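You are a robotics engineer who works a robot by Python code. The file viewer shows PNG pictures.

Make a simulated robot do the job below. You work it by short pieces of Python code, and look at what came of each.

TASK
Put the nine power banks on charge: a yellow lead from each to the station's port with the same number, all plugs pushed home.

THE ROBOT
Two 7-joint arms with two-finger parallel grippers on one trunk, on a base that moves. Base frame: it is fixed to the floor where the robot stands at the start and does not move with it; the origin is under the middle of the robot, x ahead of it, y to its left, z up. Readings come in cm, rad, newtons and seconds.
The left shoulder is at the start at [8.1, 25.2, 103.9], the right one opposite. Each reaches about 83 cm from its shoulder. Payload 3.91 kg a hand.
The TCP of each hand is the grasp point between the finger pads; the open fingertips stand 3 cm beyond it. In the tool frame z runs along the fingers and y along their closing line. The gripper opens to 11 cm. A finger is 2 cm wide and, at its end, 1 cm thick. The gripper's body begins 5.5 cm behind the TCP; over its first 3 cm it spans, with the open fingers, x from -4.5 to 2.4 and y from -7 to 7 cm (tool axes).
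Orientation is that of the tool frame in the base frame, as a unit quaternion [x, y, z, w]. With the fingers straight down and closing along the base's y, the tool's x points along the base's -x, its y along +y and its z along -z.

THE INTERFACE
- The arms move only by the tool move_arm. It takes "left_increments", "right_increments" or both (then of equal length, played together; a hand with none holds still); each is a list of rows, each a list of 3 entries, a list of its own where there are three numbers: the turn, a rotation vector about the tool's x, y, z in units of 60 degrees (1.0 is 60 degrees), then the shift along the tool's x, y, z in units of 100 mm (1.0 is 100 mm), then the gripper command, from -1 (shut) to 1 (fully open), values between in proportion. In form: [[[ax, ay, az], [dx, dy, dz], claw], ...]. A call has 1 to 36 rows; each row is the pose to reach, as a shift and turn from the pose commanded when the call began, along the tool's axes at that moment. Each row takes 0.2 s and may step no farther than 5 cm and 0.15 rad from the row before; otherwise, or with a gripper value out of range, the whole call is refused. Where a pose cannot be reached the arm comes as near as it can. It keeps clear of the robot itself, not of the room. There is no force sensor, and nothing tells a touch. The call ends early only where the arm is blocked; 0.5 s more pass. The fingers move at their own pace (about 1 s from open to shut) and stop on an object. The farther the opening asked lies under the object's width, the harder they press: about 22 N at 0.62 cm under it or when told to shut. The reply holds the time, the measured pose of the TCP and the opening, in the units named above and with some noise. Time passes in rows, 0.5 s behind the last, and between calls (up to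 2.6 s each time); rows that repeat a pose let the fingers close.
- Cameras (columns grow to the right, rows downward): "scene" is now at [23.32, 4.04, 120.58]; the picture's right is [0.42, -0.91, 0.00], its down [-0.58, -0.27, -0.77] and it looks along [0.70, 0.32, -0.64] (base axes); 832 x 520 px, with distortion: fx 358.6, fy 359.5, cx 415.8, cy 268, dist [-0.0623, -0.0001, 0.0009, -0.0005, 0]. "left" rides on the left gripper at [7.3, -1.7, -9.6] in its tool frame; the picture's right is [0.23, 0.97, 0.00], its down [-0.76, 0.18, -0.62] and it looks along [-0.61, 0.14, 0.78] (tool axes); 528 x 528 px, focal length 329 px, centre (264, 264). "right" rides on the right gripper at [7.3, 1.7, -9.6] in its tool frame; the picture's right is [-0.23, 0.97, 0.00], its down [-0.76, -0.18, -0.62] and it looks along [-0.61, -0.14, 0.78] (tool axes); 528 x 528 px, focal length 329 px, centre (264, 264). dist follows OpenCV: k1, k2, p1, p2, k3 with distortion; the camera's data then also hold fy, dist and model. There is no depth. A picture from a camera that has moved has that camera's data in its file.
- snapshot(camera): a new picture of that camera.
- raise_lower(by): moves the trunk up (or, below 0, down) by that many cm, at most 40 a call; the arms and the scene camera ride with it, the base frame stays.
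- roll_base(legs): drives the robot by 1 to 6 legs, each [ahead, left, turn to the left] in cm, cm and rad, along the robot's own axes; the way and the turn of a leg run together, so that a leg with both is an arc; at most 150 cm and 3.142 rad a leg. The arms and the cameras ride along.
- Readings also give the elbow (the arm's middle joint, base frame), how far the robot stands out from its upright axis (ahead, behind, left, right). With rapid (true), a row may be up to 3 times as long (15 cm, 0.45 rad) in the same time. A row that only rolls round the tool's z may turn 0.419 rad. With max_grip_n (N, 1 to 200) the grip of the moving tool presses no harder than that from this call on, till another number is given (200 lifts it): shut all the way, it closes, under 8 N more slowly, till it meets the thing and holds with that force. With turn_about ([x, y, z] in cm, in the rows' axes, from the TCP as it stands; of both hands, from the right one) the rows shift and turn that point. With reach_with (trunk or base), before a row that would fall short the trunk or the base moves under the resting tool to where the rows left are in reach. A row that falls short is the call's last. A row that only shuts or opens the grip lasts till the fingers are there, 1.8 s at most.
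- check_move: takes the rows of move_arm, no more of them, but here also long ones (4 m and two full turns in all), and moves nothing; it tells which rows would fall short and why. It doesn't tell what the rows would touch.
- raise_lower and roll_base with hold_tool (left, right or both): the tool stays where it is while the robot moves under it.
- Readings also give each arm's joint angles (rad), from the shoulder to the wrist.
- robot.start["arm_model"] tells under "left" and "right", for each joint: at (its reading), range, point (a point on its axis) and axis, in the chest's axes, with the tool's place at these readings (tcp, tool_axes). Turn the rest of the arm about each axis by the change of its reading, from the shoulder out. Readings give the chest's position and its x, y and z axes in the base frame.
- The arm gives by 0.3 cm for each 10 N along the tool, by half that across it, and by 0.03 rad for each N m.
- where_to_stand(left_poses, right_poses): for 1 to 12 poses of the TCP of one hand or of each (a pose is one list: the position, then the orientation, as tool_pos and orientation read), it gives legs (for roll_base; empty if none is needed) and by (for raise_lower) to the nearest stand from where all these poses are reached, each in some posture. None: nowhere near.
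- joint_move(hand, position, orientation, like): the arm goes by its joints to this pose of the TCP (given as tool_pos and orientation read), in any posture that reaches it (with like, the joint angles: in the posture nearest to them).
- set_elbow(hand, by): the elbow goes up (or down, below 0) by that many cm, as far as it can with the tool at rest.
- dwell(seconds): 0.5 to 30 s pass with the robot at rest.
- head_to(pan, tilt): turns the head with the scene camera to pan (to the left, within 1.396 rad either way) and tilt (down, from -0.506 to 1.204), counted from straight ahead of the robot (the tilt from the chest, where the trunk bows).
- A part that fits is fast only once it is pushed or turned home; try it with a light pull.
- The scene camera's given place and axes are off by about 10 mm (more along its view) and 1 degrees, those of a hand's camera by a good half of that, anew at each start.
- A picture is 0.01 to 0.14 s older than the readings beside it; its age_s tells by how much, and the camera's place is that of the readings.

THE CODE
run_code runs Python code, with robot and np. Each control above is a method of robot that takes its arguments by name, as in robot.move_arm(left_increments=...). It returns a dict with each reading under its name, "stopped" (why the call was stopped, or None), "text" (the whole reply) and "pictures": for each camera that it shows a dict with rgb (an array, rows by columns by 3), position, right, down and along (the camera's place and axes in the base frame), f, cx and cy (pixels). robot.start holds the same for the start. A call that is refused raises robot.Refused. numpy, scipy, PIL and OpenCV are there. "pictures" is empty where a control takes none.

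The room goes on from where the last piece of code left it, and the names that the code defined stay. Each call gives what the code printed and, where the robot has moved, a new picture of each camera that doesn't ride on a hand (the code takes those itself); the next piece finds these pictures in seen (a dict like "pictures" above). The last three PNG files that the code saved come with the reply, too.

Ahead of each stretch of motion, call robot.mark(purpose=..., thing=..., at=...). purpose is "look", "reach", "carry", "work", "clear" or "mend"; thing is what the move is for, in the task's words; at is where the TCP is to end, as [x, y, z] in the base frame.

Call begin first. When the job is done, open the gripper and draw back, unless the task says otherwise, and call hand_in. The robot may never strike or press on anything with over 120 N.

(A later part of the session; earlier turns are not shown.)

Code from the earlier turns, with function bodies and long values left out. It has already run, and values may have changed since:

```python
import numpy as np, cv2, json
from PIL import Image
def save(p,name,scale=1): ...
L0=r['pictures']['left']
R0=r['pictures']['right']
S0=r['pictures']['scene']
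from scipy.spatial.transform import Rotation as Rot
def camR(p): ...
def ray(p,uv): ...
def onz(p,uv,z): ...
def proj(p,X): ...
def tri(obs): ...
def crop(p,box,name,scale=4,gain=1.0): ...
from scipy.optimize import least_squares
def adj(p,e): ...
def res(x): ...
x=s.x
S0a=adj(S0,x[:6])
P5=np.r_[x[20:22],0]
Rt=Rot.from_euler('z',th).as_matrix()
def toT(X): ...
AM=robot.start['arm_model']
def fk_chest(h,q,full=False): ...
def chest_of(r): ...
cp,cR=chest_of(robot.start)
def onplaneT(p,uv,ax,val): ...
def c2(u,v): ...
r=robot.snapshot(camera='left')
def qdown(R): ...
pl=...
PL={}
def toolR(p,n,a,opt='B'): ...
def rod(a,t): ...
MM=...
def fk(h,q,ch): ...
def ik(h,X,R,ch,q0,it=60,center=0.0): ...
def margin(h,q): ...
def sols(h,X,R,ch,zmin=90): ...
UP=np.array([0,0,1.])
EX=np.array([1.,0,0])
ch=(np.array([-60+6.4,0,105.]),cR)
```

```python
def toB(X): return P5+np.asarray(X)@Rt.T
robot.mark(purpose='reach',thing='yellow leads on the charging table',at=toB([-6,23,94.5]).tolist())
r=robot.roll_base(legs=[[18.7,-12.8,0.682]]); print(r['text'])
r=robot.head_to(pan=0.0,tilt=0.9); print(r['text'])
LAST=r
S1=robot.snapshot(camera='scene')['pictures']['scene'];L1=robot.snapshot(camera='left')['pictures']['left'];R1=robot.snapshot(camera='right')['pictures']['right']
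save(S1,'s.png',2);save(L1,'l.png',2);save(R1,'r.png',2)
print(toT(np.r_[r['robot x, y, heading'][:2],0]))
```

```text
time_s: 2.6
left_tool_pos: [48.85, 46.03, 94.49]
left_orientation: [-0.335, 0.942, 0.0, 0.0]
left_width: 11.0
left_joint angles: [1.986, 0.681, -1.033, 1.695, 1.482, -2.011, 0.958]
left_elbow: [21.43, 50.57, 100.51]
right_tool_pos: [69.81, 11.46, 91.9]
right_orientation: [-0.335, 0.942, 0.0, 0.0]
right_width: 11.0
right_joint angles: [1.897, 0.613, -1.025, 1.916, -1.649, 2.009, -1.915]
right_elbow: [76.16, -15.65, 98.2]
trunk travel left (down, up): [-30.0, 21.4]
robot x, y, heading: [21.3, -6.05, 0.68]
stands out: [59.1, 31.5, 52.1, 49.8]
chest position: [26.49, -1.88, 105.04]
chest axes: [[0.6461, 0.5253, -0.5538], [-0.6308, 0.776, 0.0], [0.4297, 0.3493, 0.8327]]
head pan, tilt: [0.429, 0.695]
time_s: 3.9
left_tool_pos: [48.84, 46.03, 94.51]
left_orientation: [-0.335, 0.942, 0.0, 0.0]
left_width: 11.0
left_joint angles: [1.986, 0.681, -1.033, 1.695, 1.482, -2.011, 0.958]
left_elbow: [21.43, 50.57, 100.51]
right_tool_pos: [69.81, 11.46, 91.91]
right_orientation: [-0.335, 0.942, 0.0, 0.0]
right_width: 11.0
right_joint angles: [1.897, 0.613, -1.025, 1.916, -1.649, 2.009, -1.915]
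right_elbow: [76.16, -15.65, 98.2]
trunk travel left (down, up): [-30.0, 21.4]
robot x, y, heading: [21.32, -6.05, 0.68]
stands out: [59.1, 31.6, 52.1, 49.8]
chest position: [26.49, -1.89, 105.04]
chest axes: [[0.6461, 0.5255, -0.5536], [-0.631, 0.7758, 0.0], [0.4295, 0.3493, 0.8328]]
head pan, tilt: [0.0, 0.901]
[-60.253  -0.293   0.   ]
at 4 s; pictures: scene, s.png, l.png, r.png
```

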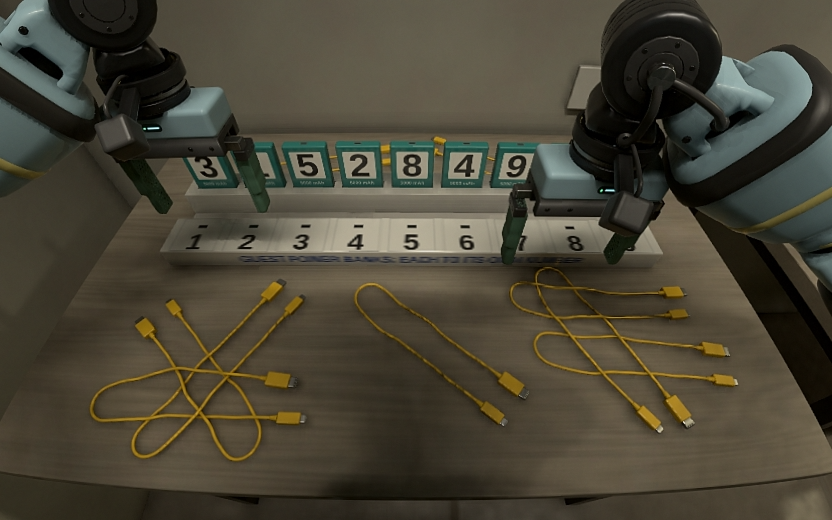

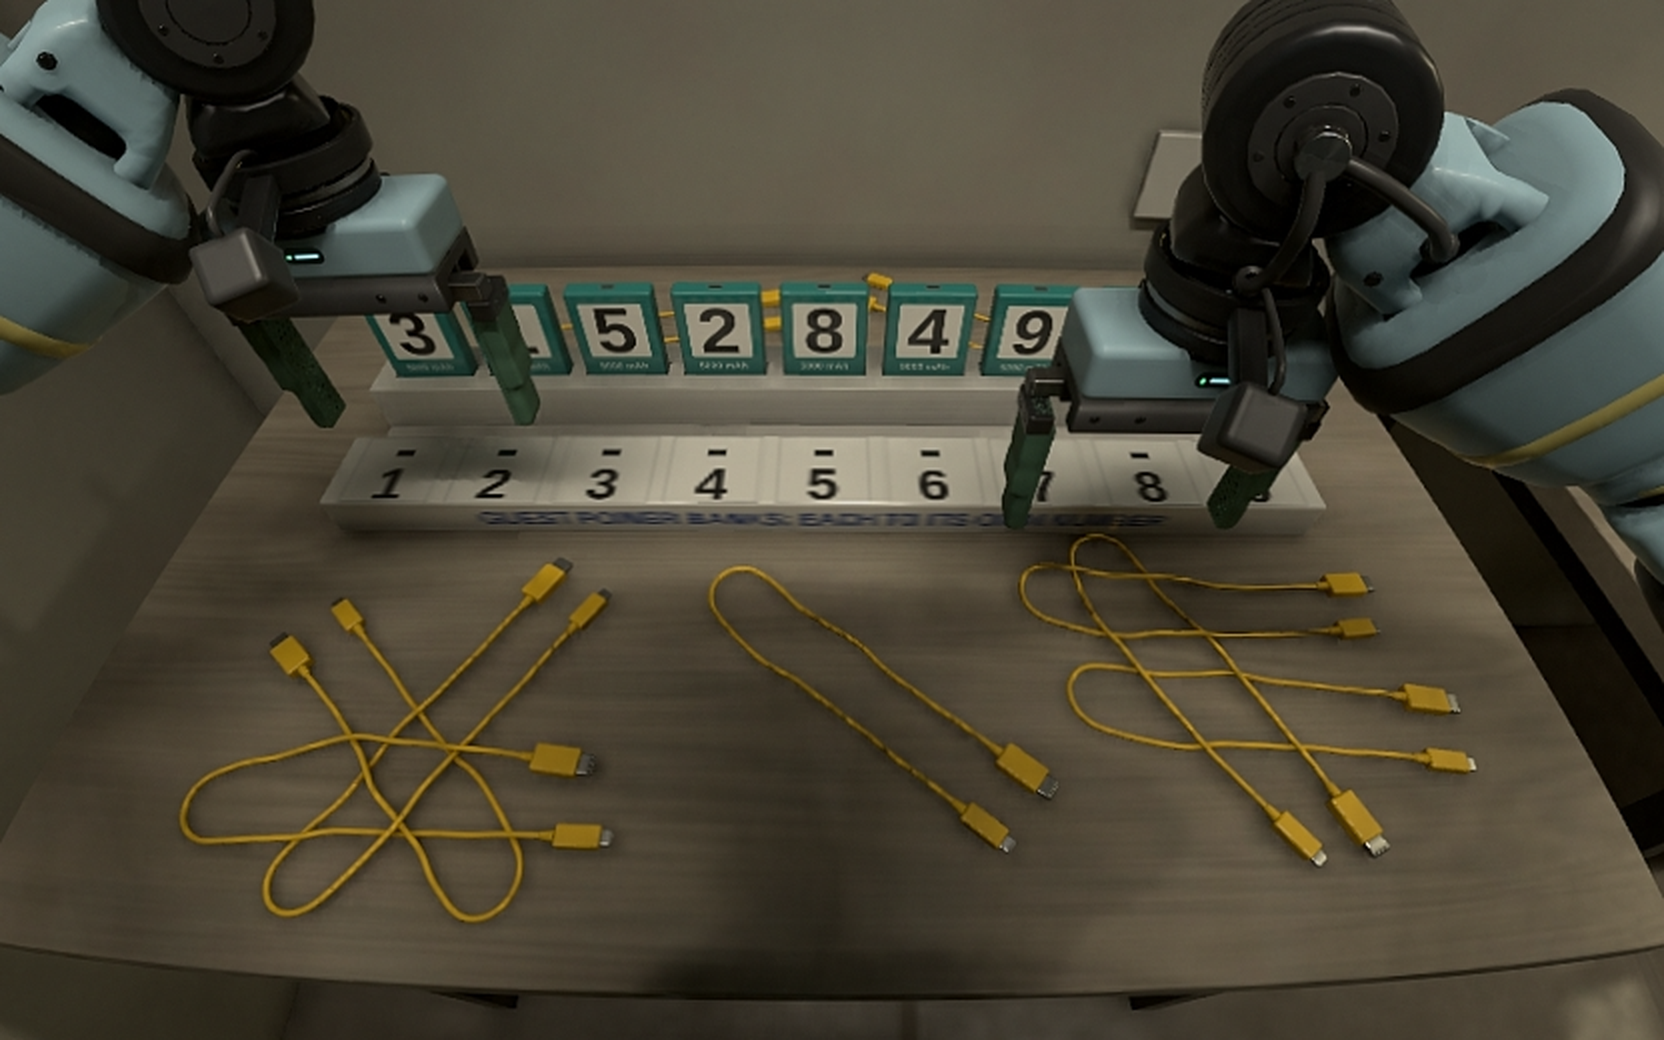

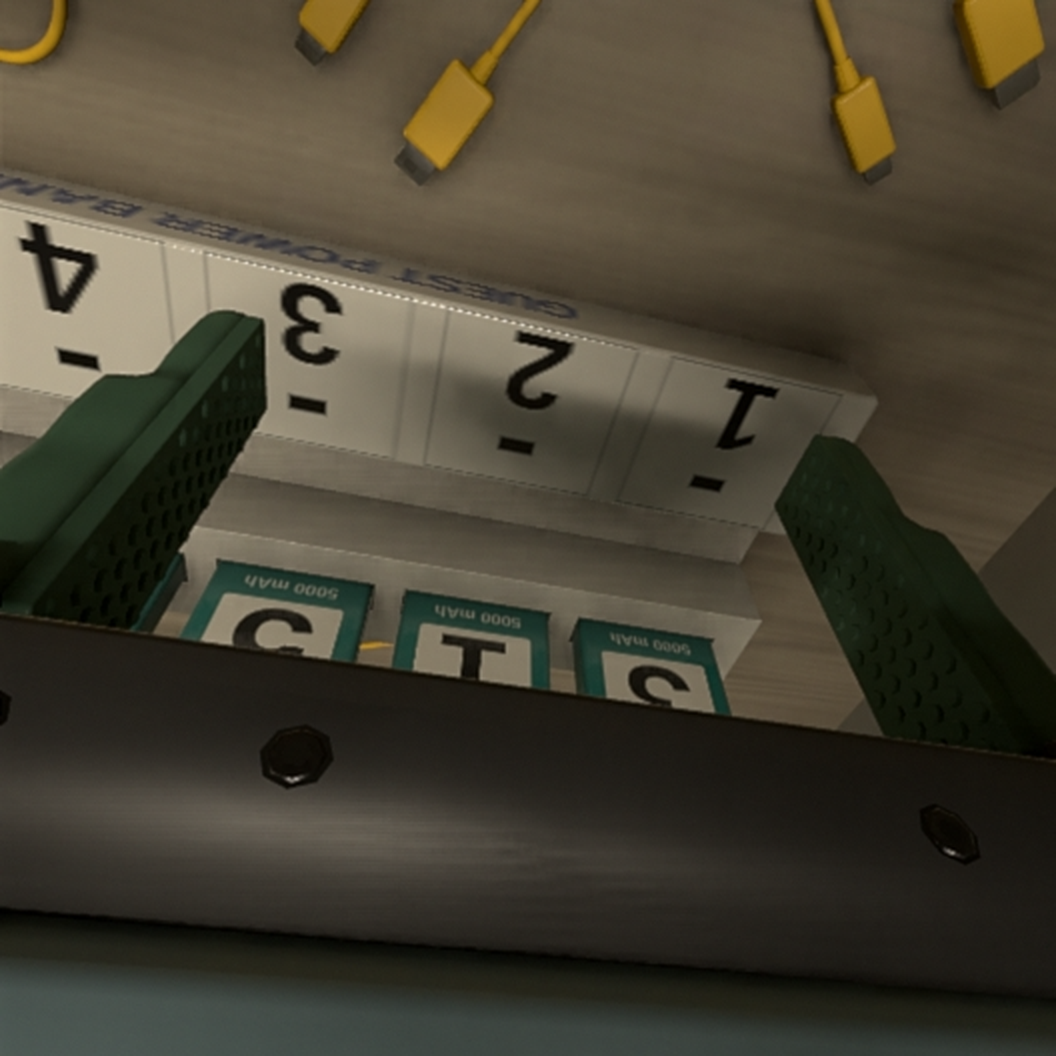

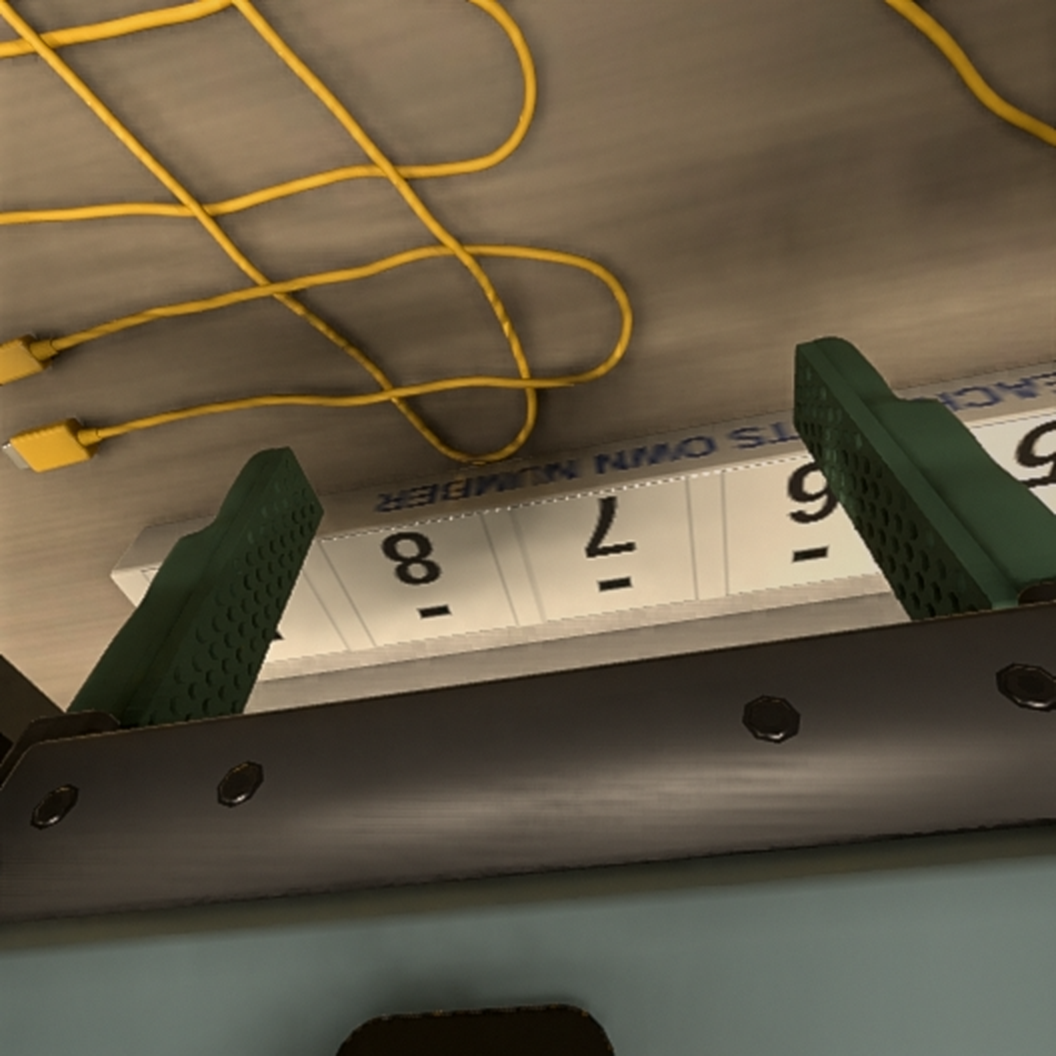

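```python
crop(S1,(250,120,530,200),'c1.png',6,1.4)
crop(S1,(80,270,320,470),'c2.png',6,1.4)
crop(S1,(495,255,755,440),'c3.png',6,1.4)
for r_,Ls in((robot.start,{'left':L0,'right':R0}),(LAST,{'left':L1,'right':R1})):
  for h in('left','right'):
    T,RR,_,_=fk(h,r_[h+'_joint angles'],chest_of(r_)); Rq=Rot.from_quat(r_[h+'_orientation']).as_matrix(); c=Ls[h]
    print(h,'reading',(c['position']-r_[h+'_tool_pos'])@Rq,'fk',(c['position']-T)@RR, 'read-fk',np.array(r_[h+'_tool_pos'])-T,'\n',(Rq.T@camR(c)).T.ravel(),(RR.T@camR(c)).T.ravel())
print(S1['position'],toT(S1['position']))
```

```text
left reading [ 7.326 -1.895 -9.66 ] fk [ 7.148 -1.859 -9.58 ] read-fk [ 0.187  0.019 -0.077] 
 [ 0.228  0.974  0.    -0.762  0.179 -0.623 -0.606  0.142  0.782] [ 0.226  0.974  0.    -0.762  0.177 -0.623 -0.607  0.141  0.782]
right reading [ 7.27   1.671 -9.693] fk [ 7.26   1.639 -9.557] read-fk [ 0.017 -0.053 -0.128] 
 [-0.227  0.974 -0.002 -0.761 -0.179 -0.623 -0.607 -0.141  0.782] [-0.228  0.974  0.    -0.761 -0.178 -0.624 -0.608 -0.142  0.781]
left reading [ 7.381 -1.843 -9.58 ] fk [ 7.303 -1.813 -9.49 ] read-fk [ 0.043  0.077 -0.087] 
 [ 0.227  0.974  0.001 -0.76   0.178 -0.625 -0.609  0.141  0.781] [ 0.228  0.974  0.001 -0.76   0.179 -0.625 -0.609  0.141  0.78 ]
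right reading [ 7.289  1.834 -9.6  ] fk [ 7.29   1.832 -9.647] read-fk [0.005 0.004 0.052] 
 [-0.229  0.973 -0.    -0.761 -0.179 -0.624 -0.607 -0.143  0.781] [-0.229  0.973 -0.    -0.76  -0.179 -0.625 -0.608 -0.143  0.781]
[ 39.33   8.63 118.71] [-37.018  -0.243 118.71 ]
at 4 s; pictures: c1.png, c2.png, c3.png
```

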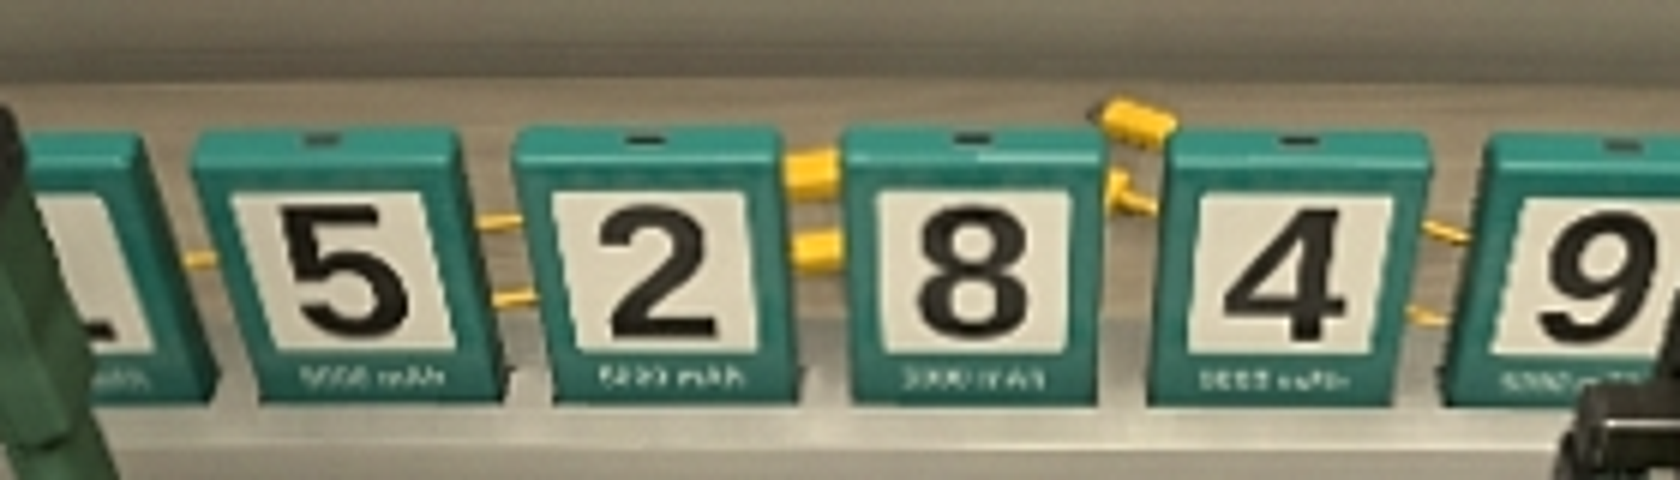

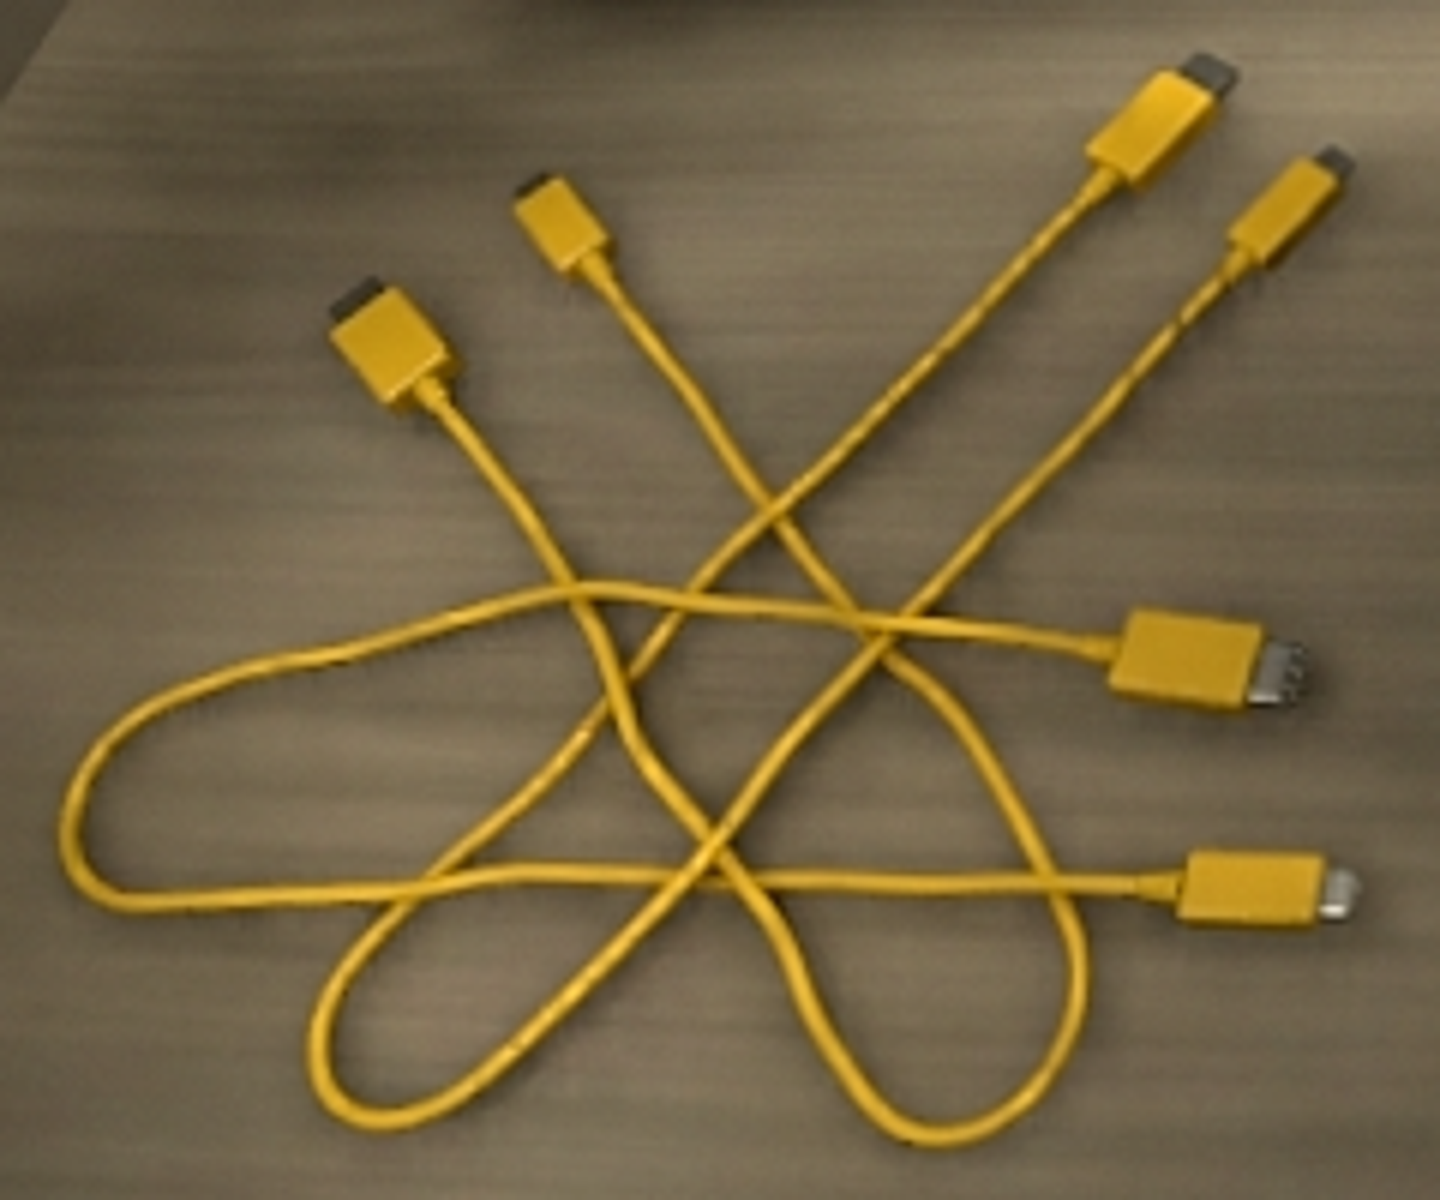

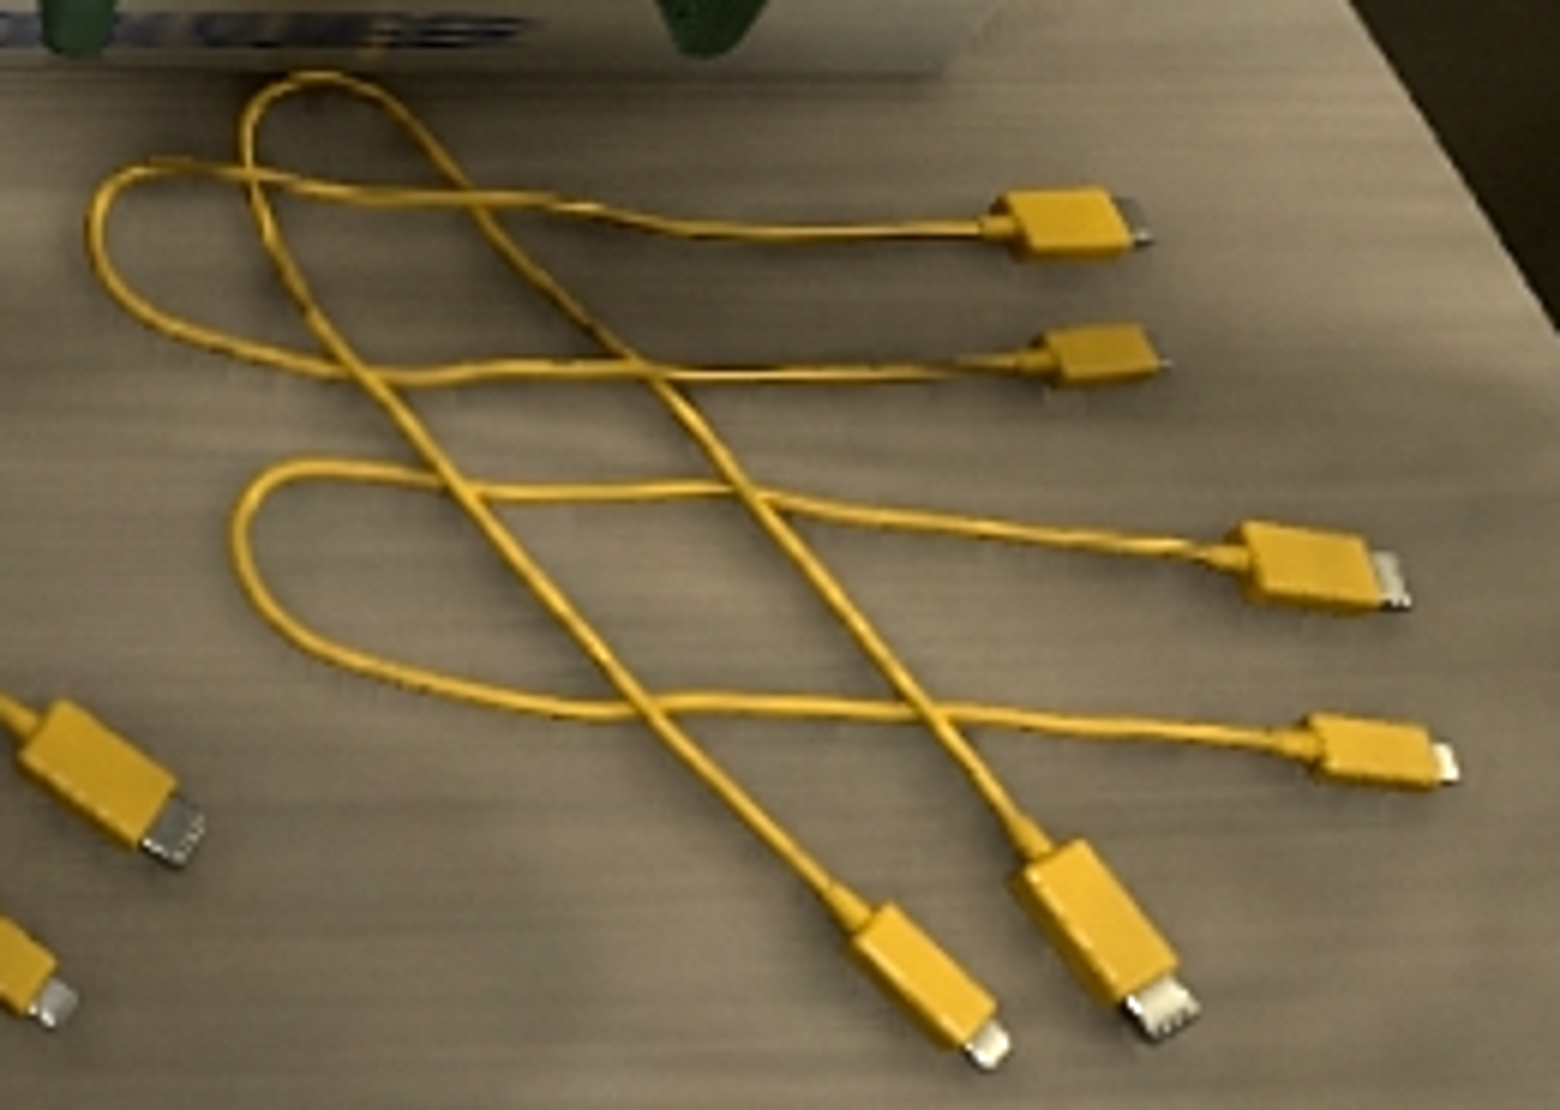

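```python
import time
from scipy import ndimage as ndi
def chT(r):
    p,R=chest_of(r); U,_,Vt=np.linalg.svd(R); R=U@Vt
    return toT(p),Rt.T@R
def toolT(h,r):
    T,RR,_,_=fk(h,r[h+'_joint angles'],chT(r)); U,_,Vt=np.linalg.svd(RR); return T,U@Vt
def orth(R): U,_,Vt=np.linalg.svd(R); return U@Vt
HE0={'left':(np.array([7.3,-1.75,-9.6]),orth(np.array([[.2275,.974,0],[-.761,.178,-.624],[-.608,.142,.781]]).T)),
     'right':(np.array([7.3,1.75,-9.6]),orth(np.array([[-.2275,.974,0],[-.761,-.178,-.624],[-.608,-.142,.781]]).T))}
HEe={'left':np.zeros(6),'right':np.zeros(6),'scene':np.zeros(6)}
class Im: pass
def mk(name,p,r):
    I=Im(); I.cam=name; I.rgb=p['rgb']; I.p=p; I.r=r
    if name!='scene': I.T,I.R=toolT(name,r); I.w=r[name+'_width']
    return I
def cam(I,e=None,pose=None):
    if e is None: e=HEe[I.cam]
    q={k:v for k,v in I.p.items() if k!='rgb'}
    if I.cam=='scene': o=toT(I.p['position']); R=Rt.T@orth(camR(I.p))
    else:
        T,RR=(I.T,I.R) if pose is None else pose
        o=T+RR@HE0[I.cam][0]; R=RR@HE0[I.cam][1]
    q['position']=o+R@e[:3]; R=R@Rot.from_rotvec(e[3:6]).as_matrix(); q['right'],q['down'],q['along']=R.T
    return q
IM={'S0':mk('scene',S0,robot.start),'L0':mk('left',L0,robot.start),'R0':mk('right',R0,robot.start),'S1':mk('scene',S1,LAST),'L1':mk('left',L1,LAST),'R1':mk('right',R1,LAST)}
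def lin(a): return (a.astype(float)/255)**2.2
def darkc(I,uv,rad):
    g=I.rgb.astype(float).mean(2); u,v=int(round(uv[0])),int(round(uv[1])); x0,y0=max(u-rad,0),max(v-rad,0)
    w=g[y0:v+rad+1,x0:u+rad+1]; bg=np.percentile(w,60); mn=g[v-1:v+2,u-1:u+2].min()
    lab,n=ndi.label(w<(bg+mn)/2); l=lab[v-y0-1:v-y0+2,u-x0-1:u-x0+2].max()
    m=ndi.binary_dilation(lab==l,iterations=1); a=np.clip((bg-w)/(bg-mn),0,1)*m
    yy,xx=np.mgrid[:w.shape[0],:w.shape[1]]
    return np.array([(a*xx).sum()/a.sum()+x0+.5,(a*yy).sum()/a.sum()+y0+.5]),a.sum()
pobs={'S0':{1:(386,552),2:(481,537),3:(573,522),5:(750,496),7:(912,472),8:(988,461),9:(1059,451)},
'L0':{3:(1019,497),5:(652,614),6:(506,662)},
'S1':{1:(406,452),2:(508,452),3:(611,452),4:(717,452),5:(823,453),6:(930,454),8:(1139,455)},
'L1':{1:(707,484),2:(515,445),3:(308,405),4:(78,358)},'R1':{8:(433,611),7:(615,584),6:(809,553)}}
OBS=[]
for n,d in pobs.items():
    for k,uv in d.items():
        c,a=darkc(IM[n],np.array(uv)/2-.5,14 if n[0]!='S' else 7); OBS.append((n,'p%d'%k,c,.25)); print(n,k,c,round(a))
crop(L1,(120,130,300,250),'c1.png',8,1.6)
crop(L1,(130,0,280,110),'c2.png',9,1.6)
crop(L1,(380,0,528,110),'c3.png',9,1.6)
```

```text
S0 1 [193.379 275.779] 15
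S0 2 [240.715 268.507] 14
S0 3 [287.038 261.48 ] 14
S0 5 [375.06  248.276] 13
S0 7 [456.173 236.263] 11
S0 8 [494.079 230.72 ] 11
S0 9 [529.874 225.567] 11
L0 3 [509.422 248.803] 75
L0 5 [326.856 307.382] 47
L0 6 [253.182 331.007] 35
S1 1 [203.227 226.674] 23
S1 2 [253.525 226.493] 24
S1 3 [305.72  226.268] 23
S1 4 [358.61 226.34] 23
S1 5 [411.944 226.53 ] 23
S1 6 [465.191 226.812] 25
S1 8 [569.808 227.872] 21
L1 1 [353.392 241.703] 91
L1 2 [258.315 222.861] 102
L1 3 [153.909 202.408] 115
L1 4 [ 39.307 179.809] 129
R1 8 [217.307 305.804] 62
R1 7 [307.411 292.072] 70
R1 6 [405.174 277.174] 78
at 4 s; pictures: c1.png, c2.png, c3.png
```

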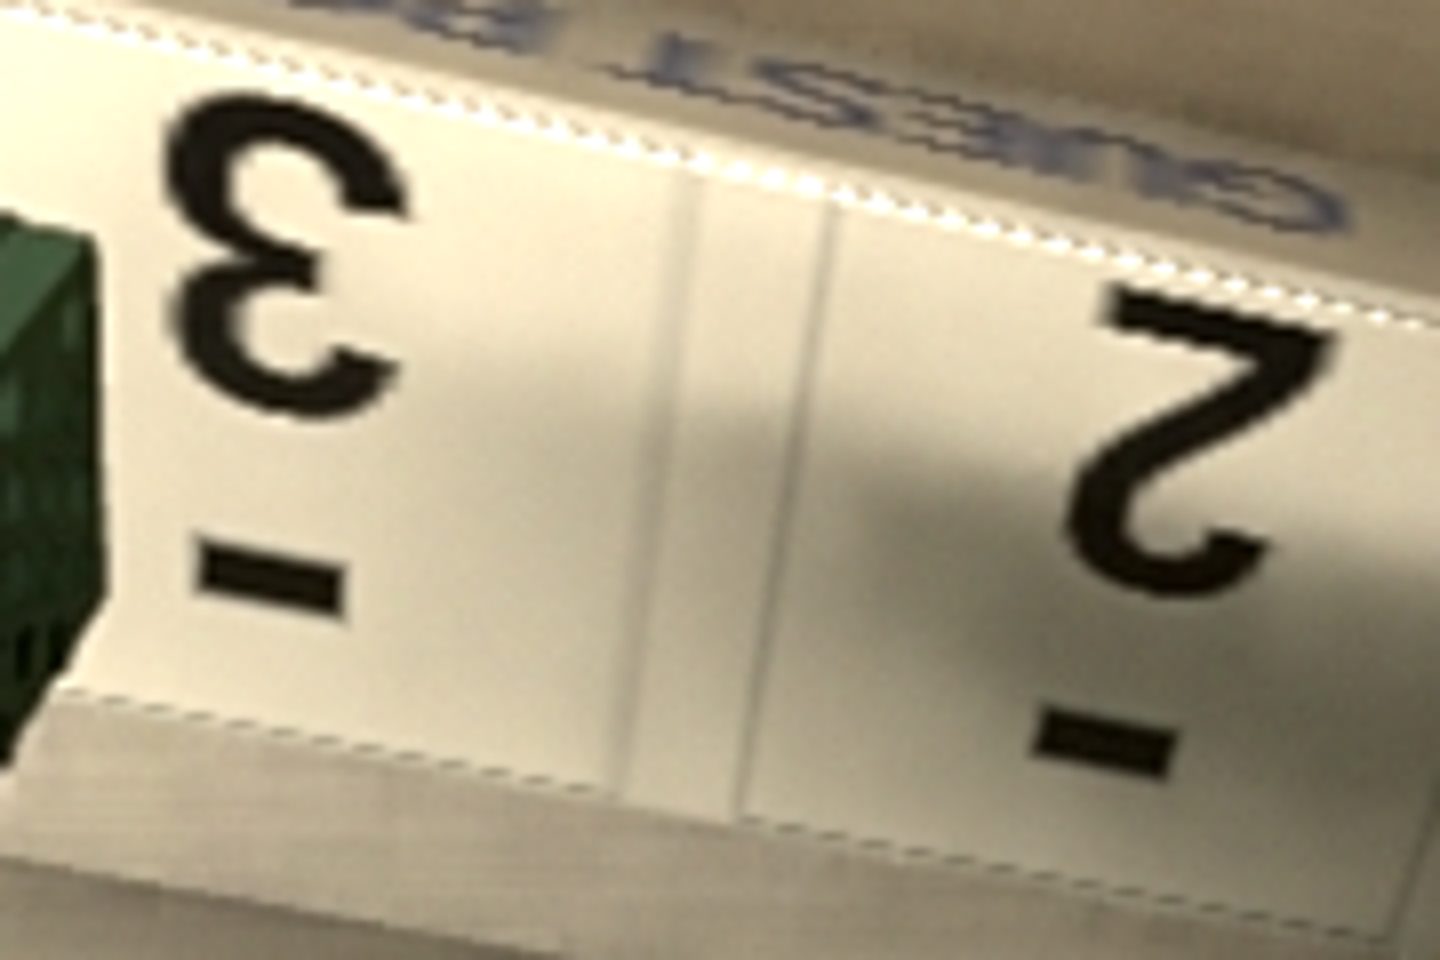

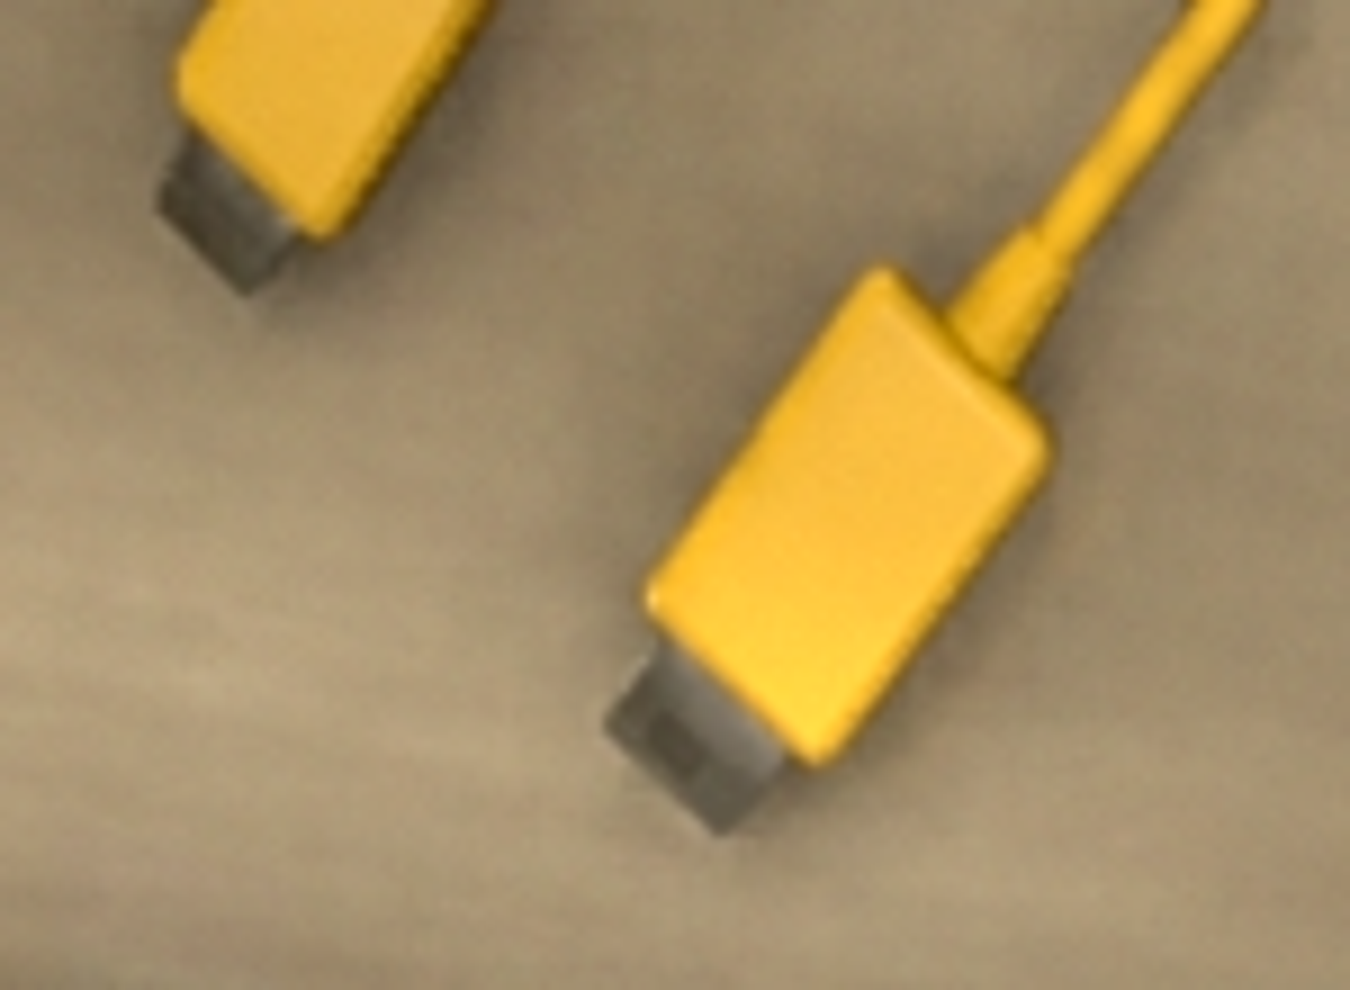

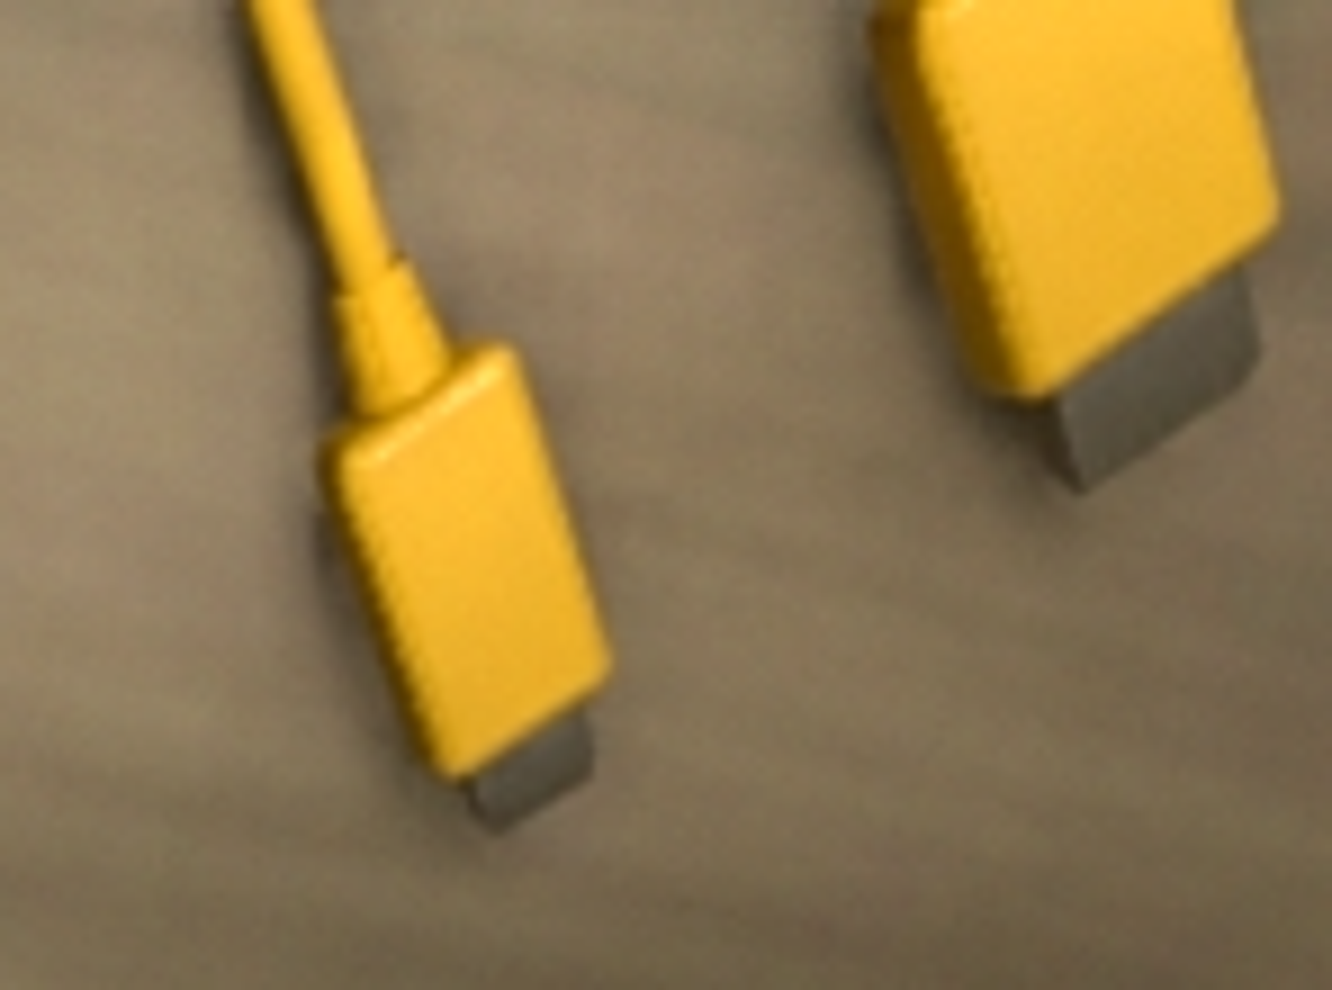

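```python
from scipy.spatial import ConvexHull
_sph=np.array([[np.cos(a)*np.cos(b),np.sin(a)*np.cos(b),np.sin(b)] for a in np.radians([0,30,60,90]) for b in np.radians([0,30,60])]+[[0,0,1]])
def rbox(L,W,Tk,r=0.1):
    # plug frame: origin at centre of the body's front face; x=p (to the tip), y=width, z=n
    P=[]
    for sx in(-1,1):
        for sy in(-1,1):
            for sz in(-1,1):
                s=np.array([sx,sy,sz]); P.append(s*(np.array([L,W,Tk])/2-r)+r*_sph*s)
    return np.vstack(P)-[L/2,0,0]
def hull2(uv): return uv[ConvexHull(uv).vertices]
def sdist(H,pts):
    E=np.roll(H,-1,0)-H; l=np.linalg.norm(E,axis=1); k=l>1e-6; N=np.c_[E[k,1],-E[k,0]]/l[k,None]
    return ((pts[:,None,:]-H[k][None])*N[None]).sum(2).max(1)
def yel(c): c=np.asarray(c,float); return (c[...,0]-c[...,2])/(c[...,0]+c[...,2]+12)
def samp(rgb,P): return np.stack([ndi.map_coordinates(rgb[...,k].astype(float),[P[...,1]-.5,P[...,0]-.5],order=1,mode='nearest') for k in range(3)],-1)
def edges(I,H,rng=3.0,step=1.5,thr=0.42):
    E=np.roll(H,-1,0)-H; l=np.linalg.norm(E,axis=1); cs=np.r_[0,np.cumsum(l)]; s=np.arange(0,cs[-1],step); i=np.searchsorted(cs,s,side='right')-1
    P=H[i]+E[i]*((s-cs[i])/l[i])[:,None]; N=np.c_[E[i,1],-E[i,0]]/l[i,None]
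    t=np.arange(-rng-2,rng+2.01,.25); Q=P[:,None]+N[:,None]*t[None,:,None]; C=samp(I.rgb,Q); Y=yel(C); out=[]
    hgt,wid=I.rgb.shape[:2]
    for j in range(len(P)):
        if not(3<P[j,0]<wid-3 and 3<P[j,1]<hgt-3): continue
        cr=np.where((Y[j,:-1]>thr)&(Y[j,1:]<=thr))[0]; cr=[c for c in cr if 8<=c<len(t)-8]
        if not cr: continue
        c=min(cr,key=lambda c:abs(t[c])); ci=C[j,c-7]; co=C[j,c+7]
        if yel(ci)<thr+.08 or yel(co)>thr-.08: continue
        f=lambda x: x[...,0]-1.0*x[...,2]*max(co[0],1)/max(co[2],1)*1.0 if co[2]>12 else x[...,0]-x[...,2]
        g=f(C[j,c-7:c+8]); 
        if g[0]-g[-1]<15: continue
        a=(g-g[-1])/(g[0]-g[-1]); k=np.where((a[:-1]>.5)&(a[1:]<=.5))[0]
        if len(k)==0: continue
        k=k[-1]; tt=t[c-7+k]+.25*(a[k]-.5)/(a[k]-a[k+1]); out.append(P[j]+N[j]*tt)
    return np.array(out).reshape(-1,2)
DIM={'A':np.array([2.9,1.8,0.9]),'C':np.array([2.6,1.3,0.7])}; ZT=78.4
def flatpose(v,kind,zt=None,dim=None):
    d=(DIM if dim is None else dim)[kind]; return np.array([v[0],v[1],(ZT if zt is None else zt)+d[2]/2]),rod(UP,v[2])
def plughull(c,pose,d): return hull2(proj(c,pose[0]+rbox(*d)@pose[1].T))
def fit_flat(Is,v,kind,rngs=(6,3,2)):
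    v=np.array(v,float)
    for rg in rngs:
        cs=[cam(I) for I in Is]; Es=[edges(I,plughull(c,flatpose(v,kind),DIM[kind]),rg) for I,c in zip(Is,cs)]
        f=lambda x: np.concatenate([sdist(plughull(c,flatpose(x,kind),DIM[kind]),E) for c,E in zip(cs,Es)]+[(x-v)*.1])
        s=least_squares(f,v,loss='soft_l1',f_scale=.5,diff_step=None,x_scale=[1,1,.3]); v=s.x
    return v,Es,np.sqrt(np.mean(s.fun**2))
PV={}
for k,(c,az) in PL.items():
    kind=k[-1]; v=np.r_[c[:2]+DIM[kind][0]/2*np.array([np.cos(az),np.sin(az)]),az]; PV[k]=v
HEe['scene']=x[:6].copy()
# first BA: ports only
ST=np.array([0,0,81.8,0,7.95])
def portX(k,st=None):
    st=ST if st is None else st; return np.array([st[0]+(k-5)*st[4]*np.sin(st[3]),st[1]-(k-5)*st[4]*np.cos(st[3]),st[2]])
PLO={}
def BA(verbose=True,fixpitch=None):
    global ST,ZT
    ims=sorted({o[0] for o in OBS}|{k[0] for k in PLO}); pk=sorted({k[1] for k in PLO})
    x0=np.r_[HEe['scene'],HEe['left'],HEe['right'],ST,ZT,DIM['A'],DIM['C'],np.zeros(3),np.zeros(6*len(ims)),np.concatenate([PV[k] for k in pk]) if pk else []]
    def unpack(x):
        he={'scene':x[:6],'left':x[6:12],'right':x[12:18]}; C={}
        for i,n in enumerate(ims):
            I=IM[n]; c=cam(I,he[I.cam]+x[33+6*i:39+6*i])
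            if n.endswith('0') and len(n)==2:
                R=rod(UP,x[32]); o=np.array([-73,18,0]); c['position']=o+R@(c['position']-o)+[x[30],x[31],0]
                for a in('right','down','along'): c[a]=R@c[a]
            C[n]=c
        return he,C
    def f(x):
        he,C=unpack(x); st=x[18:23]; zt=x[23]; dim={'A':x[24:27],'C':x[27:30]}; r=[]
        for n,l,uv,sg in OBS: r.append((proj(C[n],portX(int(l[1:]),st))-uv)/sg)
        b=33+6*len(ims)
        for (n,k),E in PLO.items():
            j=pk.index(k); r.append(sdist(plughull(C[n],flatpose(x[b+3*j:b+3*j+3],k[-1],zt,dim),dim[k[-1]]),E)/(0.35*np.sqrt(len(E)/8)))
        r+=[x[0:6]/[.7,.7,1,.012,.012,.012],x[6:12]/[.35,.35,.5,.007,.007,.007],x[12:18]/[.35,.35,.5,.007,.007,.007],x[30:33]/[.15,.15,.002],(x[23:30]-x0[23:30])/2]
        for i,n in enumerate(ims): r.append(x[33+6*i:39+6*i]/([.1,.1,.1,.0015,.0015,.0015] if IM[n].cam=='scene' else [.05,.05,.05,.0012,.0012,.0012]))
        if fixpitch: r.append([(st[4]-fixpitch)/.002])
        return np.concatenate(r)
    s=least_squares(f,x0,loss='soft_l1',f_scale=1.5,max_nfev=15,x_scale='jac'); x=s.x
    sd=np.sqrt(np.diag(np.linalg.inv(s.jac.T@s.jac)))
    HEe['scene'],HEe['left'],HEe['right']=x[:6].copy(),x[6:12].copy(),x[12:18].copy(); ST=x[18:23].copy(); ZT=x[23]; DIM['A']=x[24:27].copy();DIM['C']=x[27:30].copy()
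    b=33+6*len(ims)
    for j,k in enumerate(pk): PV[k]=x[b+3*j:b+3*j+3].copy()
    if verbose: print('cost',s.cost,len(s.fun),'\nHE',x[:18].reshape(3,6),'\nsd',sd[:18].reshape(3,6),'\nST,ZT',x[18:24],sd[18:24],'\ndim',x[24:30],sd[24:30],'base',x[30:33])
    return unpack(x)[1]
C=BA()
vis={'S0':list(PV),'S1':list(PV),'L0':['M_A','M_C','Lb_C'],'L1':['Lb_A','La_C'],'R0':['Ra_A','Ra_C'],'R1':['Rb_A']}
for k in PV:
    PV[k],_,e=fit_flat([IM['S1']],PV[k],k[-1]); 
for it in range(2):
    for n,ks in vis.items():
        for k in ks:
            v,Es,e=fit_flat([IM[n]],PV[k],k[-1],(7,3,2) if it==0 else (3,2)); PLO[(n,k)]=Es[0][::2 if n[0]!='S' else 1]
    t=time.time(); C=BA(); print(time.time()-t)
print(PV)
```

```text
cost 14.942114888897905 106 
HE [[ 0.393 -0.339 -1.412 -0.006  0.003 -0.004]
 [-0.001 -0.007  0.366 -0.001 -0.001  0.003]
 [ 0.12  -0.048 -0.845  0.001  0.003 -0.013]] 
sd [[0.276 0.44  0.396 0.007 0.004 0.004]
 [0.207 0.255 0.408 0.004 0.004 0.004]
 [0.303 0.266 0.426 0.007 0.006 0.004]] 
ST,ZT [ 0.024 -0.022 81.827 -0.001  7.939 78.4  ] [0.401 0.248 0.458 0.005 0.077 2.   ] 
dim [2.9 1.8 0.9 2.6 1.3 0.7] [2. 2. 2. 2. 2. 2.] base [-0.003 -0.065 -0.001]
cost 184.9374373530993 1381 
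HE [[ 0.234 -0.298 -0.824 -0.003  0.005 -0.002]
 [-0.159 -0.069  0.911 -0.009 -0.003  0.004]
 [ 0.192 -0.002 -0.33  -0.002 -0.    -0.01 ]] 
sd [[0.225 0.266 0.32  0.003 0.003 0.003]
 [0.196 0.236 0.361 0.003 0.003 0.004]
 [0.288 0.254 0.365 0.006 0.004 0.004]] 
ST,ZT [ 0.455 -0.158 81.587 -0.003  7.921 78.265] [0.37  0.245 0.416 0.004 0.07  0.432] 
dim [2.786 1.647 0.776 2.511 1.229 0.718] [0.031 0.019 0.024 0.026 0.017 0.026] base [ 0.019 -0.024 -0.   ]
28.433448553085327
cost 179.05739350395774 1387 
HE [[ 0.238 -0.335 -0.848 -0.003  0.005 -0.002]
 [-0.15  -0.05   0.908 -0.009 -0.003  0.004]
 [ 0.176 -0.039 -0.351 -0.004  0.    -0.01 ]] 
sd [[0.222 0.265 0.32  0.003 0.003 0.003]
 [0.195 0.235 0.363 0.003 0.003 0.004]
 [0.285 0.252 0.367 0.005 0.004 0.004]] 
ST,ZT [ 0.458 -0.161 81.596 -0.003  7.923 78.279] [0.37  0.244 0.417 0.004 0.07  0.434] 
dim [2.723 1.655 0.749 2.512 1.241 0.702] [0.028 0.019 0.024 0.027 0.016 0.026] base [ 0.017 -0.029 -0.   ]
20.566848754882812
{'La_A': array([-14.379,  36.04 ,   0.905]), 'La_C': array([-11.216,  33.286,   0.839]), 'Lb_A': array([-8.132, 18.55 , -0.518]), 'Lb_C': array([-10.429,  15.004,  -0.569]), 'Lc_A': array([-22.017,  14.176,  -1.695]), 'Lc_C': array([-26.198,  12.135,  -1.577]), 'M_A': array([-23.148, -12.91 ,  -2.275]), 'M_C': array([-26.324, -10.2  ,  -2.276]), 'Ra_A': array([-26.87 , -31.449,  -2.774]), 'Ra_C': array([-27.479, -27.767,  -2.523]), 'Rb_A': array([ -9.298, -38.795,  -1.512]), 'Rb_C': array([-12.891, -37.867,  -1.477]), 'Rc_A': array([-18.557, -40.48 ,  -1.727]), 'Rc_C': array([-22.636, -39.758,  -1.711])}
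at 4 s; pictures: none, as the robot has not moved
```

```python
def camtool(h,e=None):
    e=HEe[h] if e is None else e; R=HE0[h][1]; R2=R@Rot.from_rotvec(e[3:6]).as_matrix()
    return dict(position=HE0[h][0]+R@e[:3],right=R2[:,0],down=R2[:,1],along=R2[:,2],f=329.4,cx=264.,cy=264.)
for h in('left','right'):
    for e in(np.zeros(6),HEe[h]):
        print(h,proj(camtool(h,e),[[1,-5.5,3],[-1,-5.5,3],[1,5.5,3],[-1,5.5,3]]).round(1).tolist())
from PIL import ImageDraw
def view(I,box,scale=6,gain=1.3,polys=(),pts=(),gamma=1.0,grid=0):
    a=I.rgb if hasattr(I,'rgb') else I
    a=np.clip(255*(a/255.)**gamma*gain,0,255).astype(np.uint8); box=[int(round(b)) for b in box]
    im=Image.fromarray(a).crop(box); im=im.resize((int(im.width*scale),int(im.height*scale)),Image.BICUBIC); d=ImageDraw.Draw(im)
    f=lambda P:[tuple(q) for q in (np.atleast_2d(P)-box[:2])*scale]
    for P,col in polys: q=f(P); d.line(q+[q[0]],fill=col,width=1)
    for P,col in pts:
        for q in f(P): d.ellipse([q[0]-1.5,q[1]-1.5,q[0]+1.5,q[1]+1.5],fill=col)
    if grid:
        for u in range(-(-box[0]//grid)*grid,box[2],grid): d.line([((u-box[0])*scale,0),((u-box[0])*scale,8)],fill='white'); d.text(((u-box[0])*scale+2,8),str(u),fill='white')
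        for v in range(-(-box[1]//grid)*grid,box[3],grid): d.line([(0,(v-box[1])*scale),(8,(v-box[1])*scale)],fill='white'); d.text((10,(v-box[1])*scale-4),str(v),fill='white')
    return im
def tile(ims,name,cols=None):
    cols=cols or len(ims); w=max(i.width for i in ims);h=max(i.height for i in ims); rows=-(-len(ims)//cols)
    o=Image.new('RGB',(w*cols,h*rows))
    for k,i in enumerate(ims): o.paste(i,((k%cols)*w,(k//cols)*h))
    o.save(name)
tile([view(IM['L0'],(90,145,160,225),8,1.3,gamma=.6,grid=10),view(IM['L0'],(375,200,445,280),8,1.3,gamma=.6,grid=10),view(IM['R0'],(110,205,180,285),8,1.3,gamma=.6,grid=10),view(IM['R1'],(380,155,450,235),8,1.3,gamma=.6,grid=10)],'c1.png',2)
```

```text
left [[136.6, 170.3], [136.9, 213.1], [390.1, 224.1], [371.0, 258.6]]
left [[131.5, 162.1], [132.7, 208.5], [403.1, 218.9], [381.9, 255.8]]
right [[137.9, 224.1], [157.0, 258.6], [391.4, 170.3], [391.1, 213.1]]
right [[137.2, 223.3], [155.6, 257.2], [384.7, 173.6], [384.5, 215.2]]
at 4 s; pictures: c1.png
```

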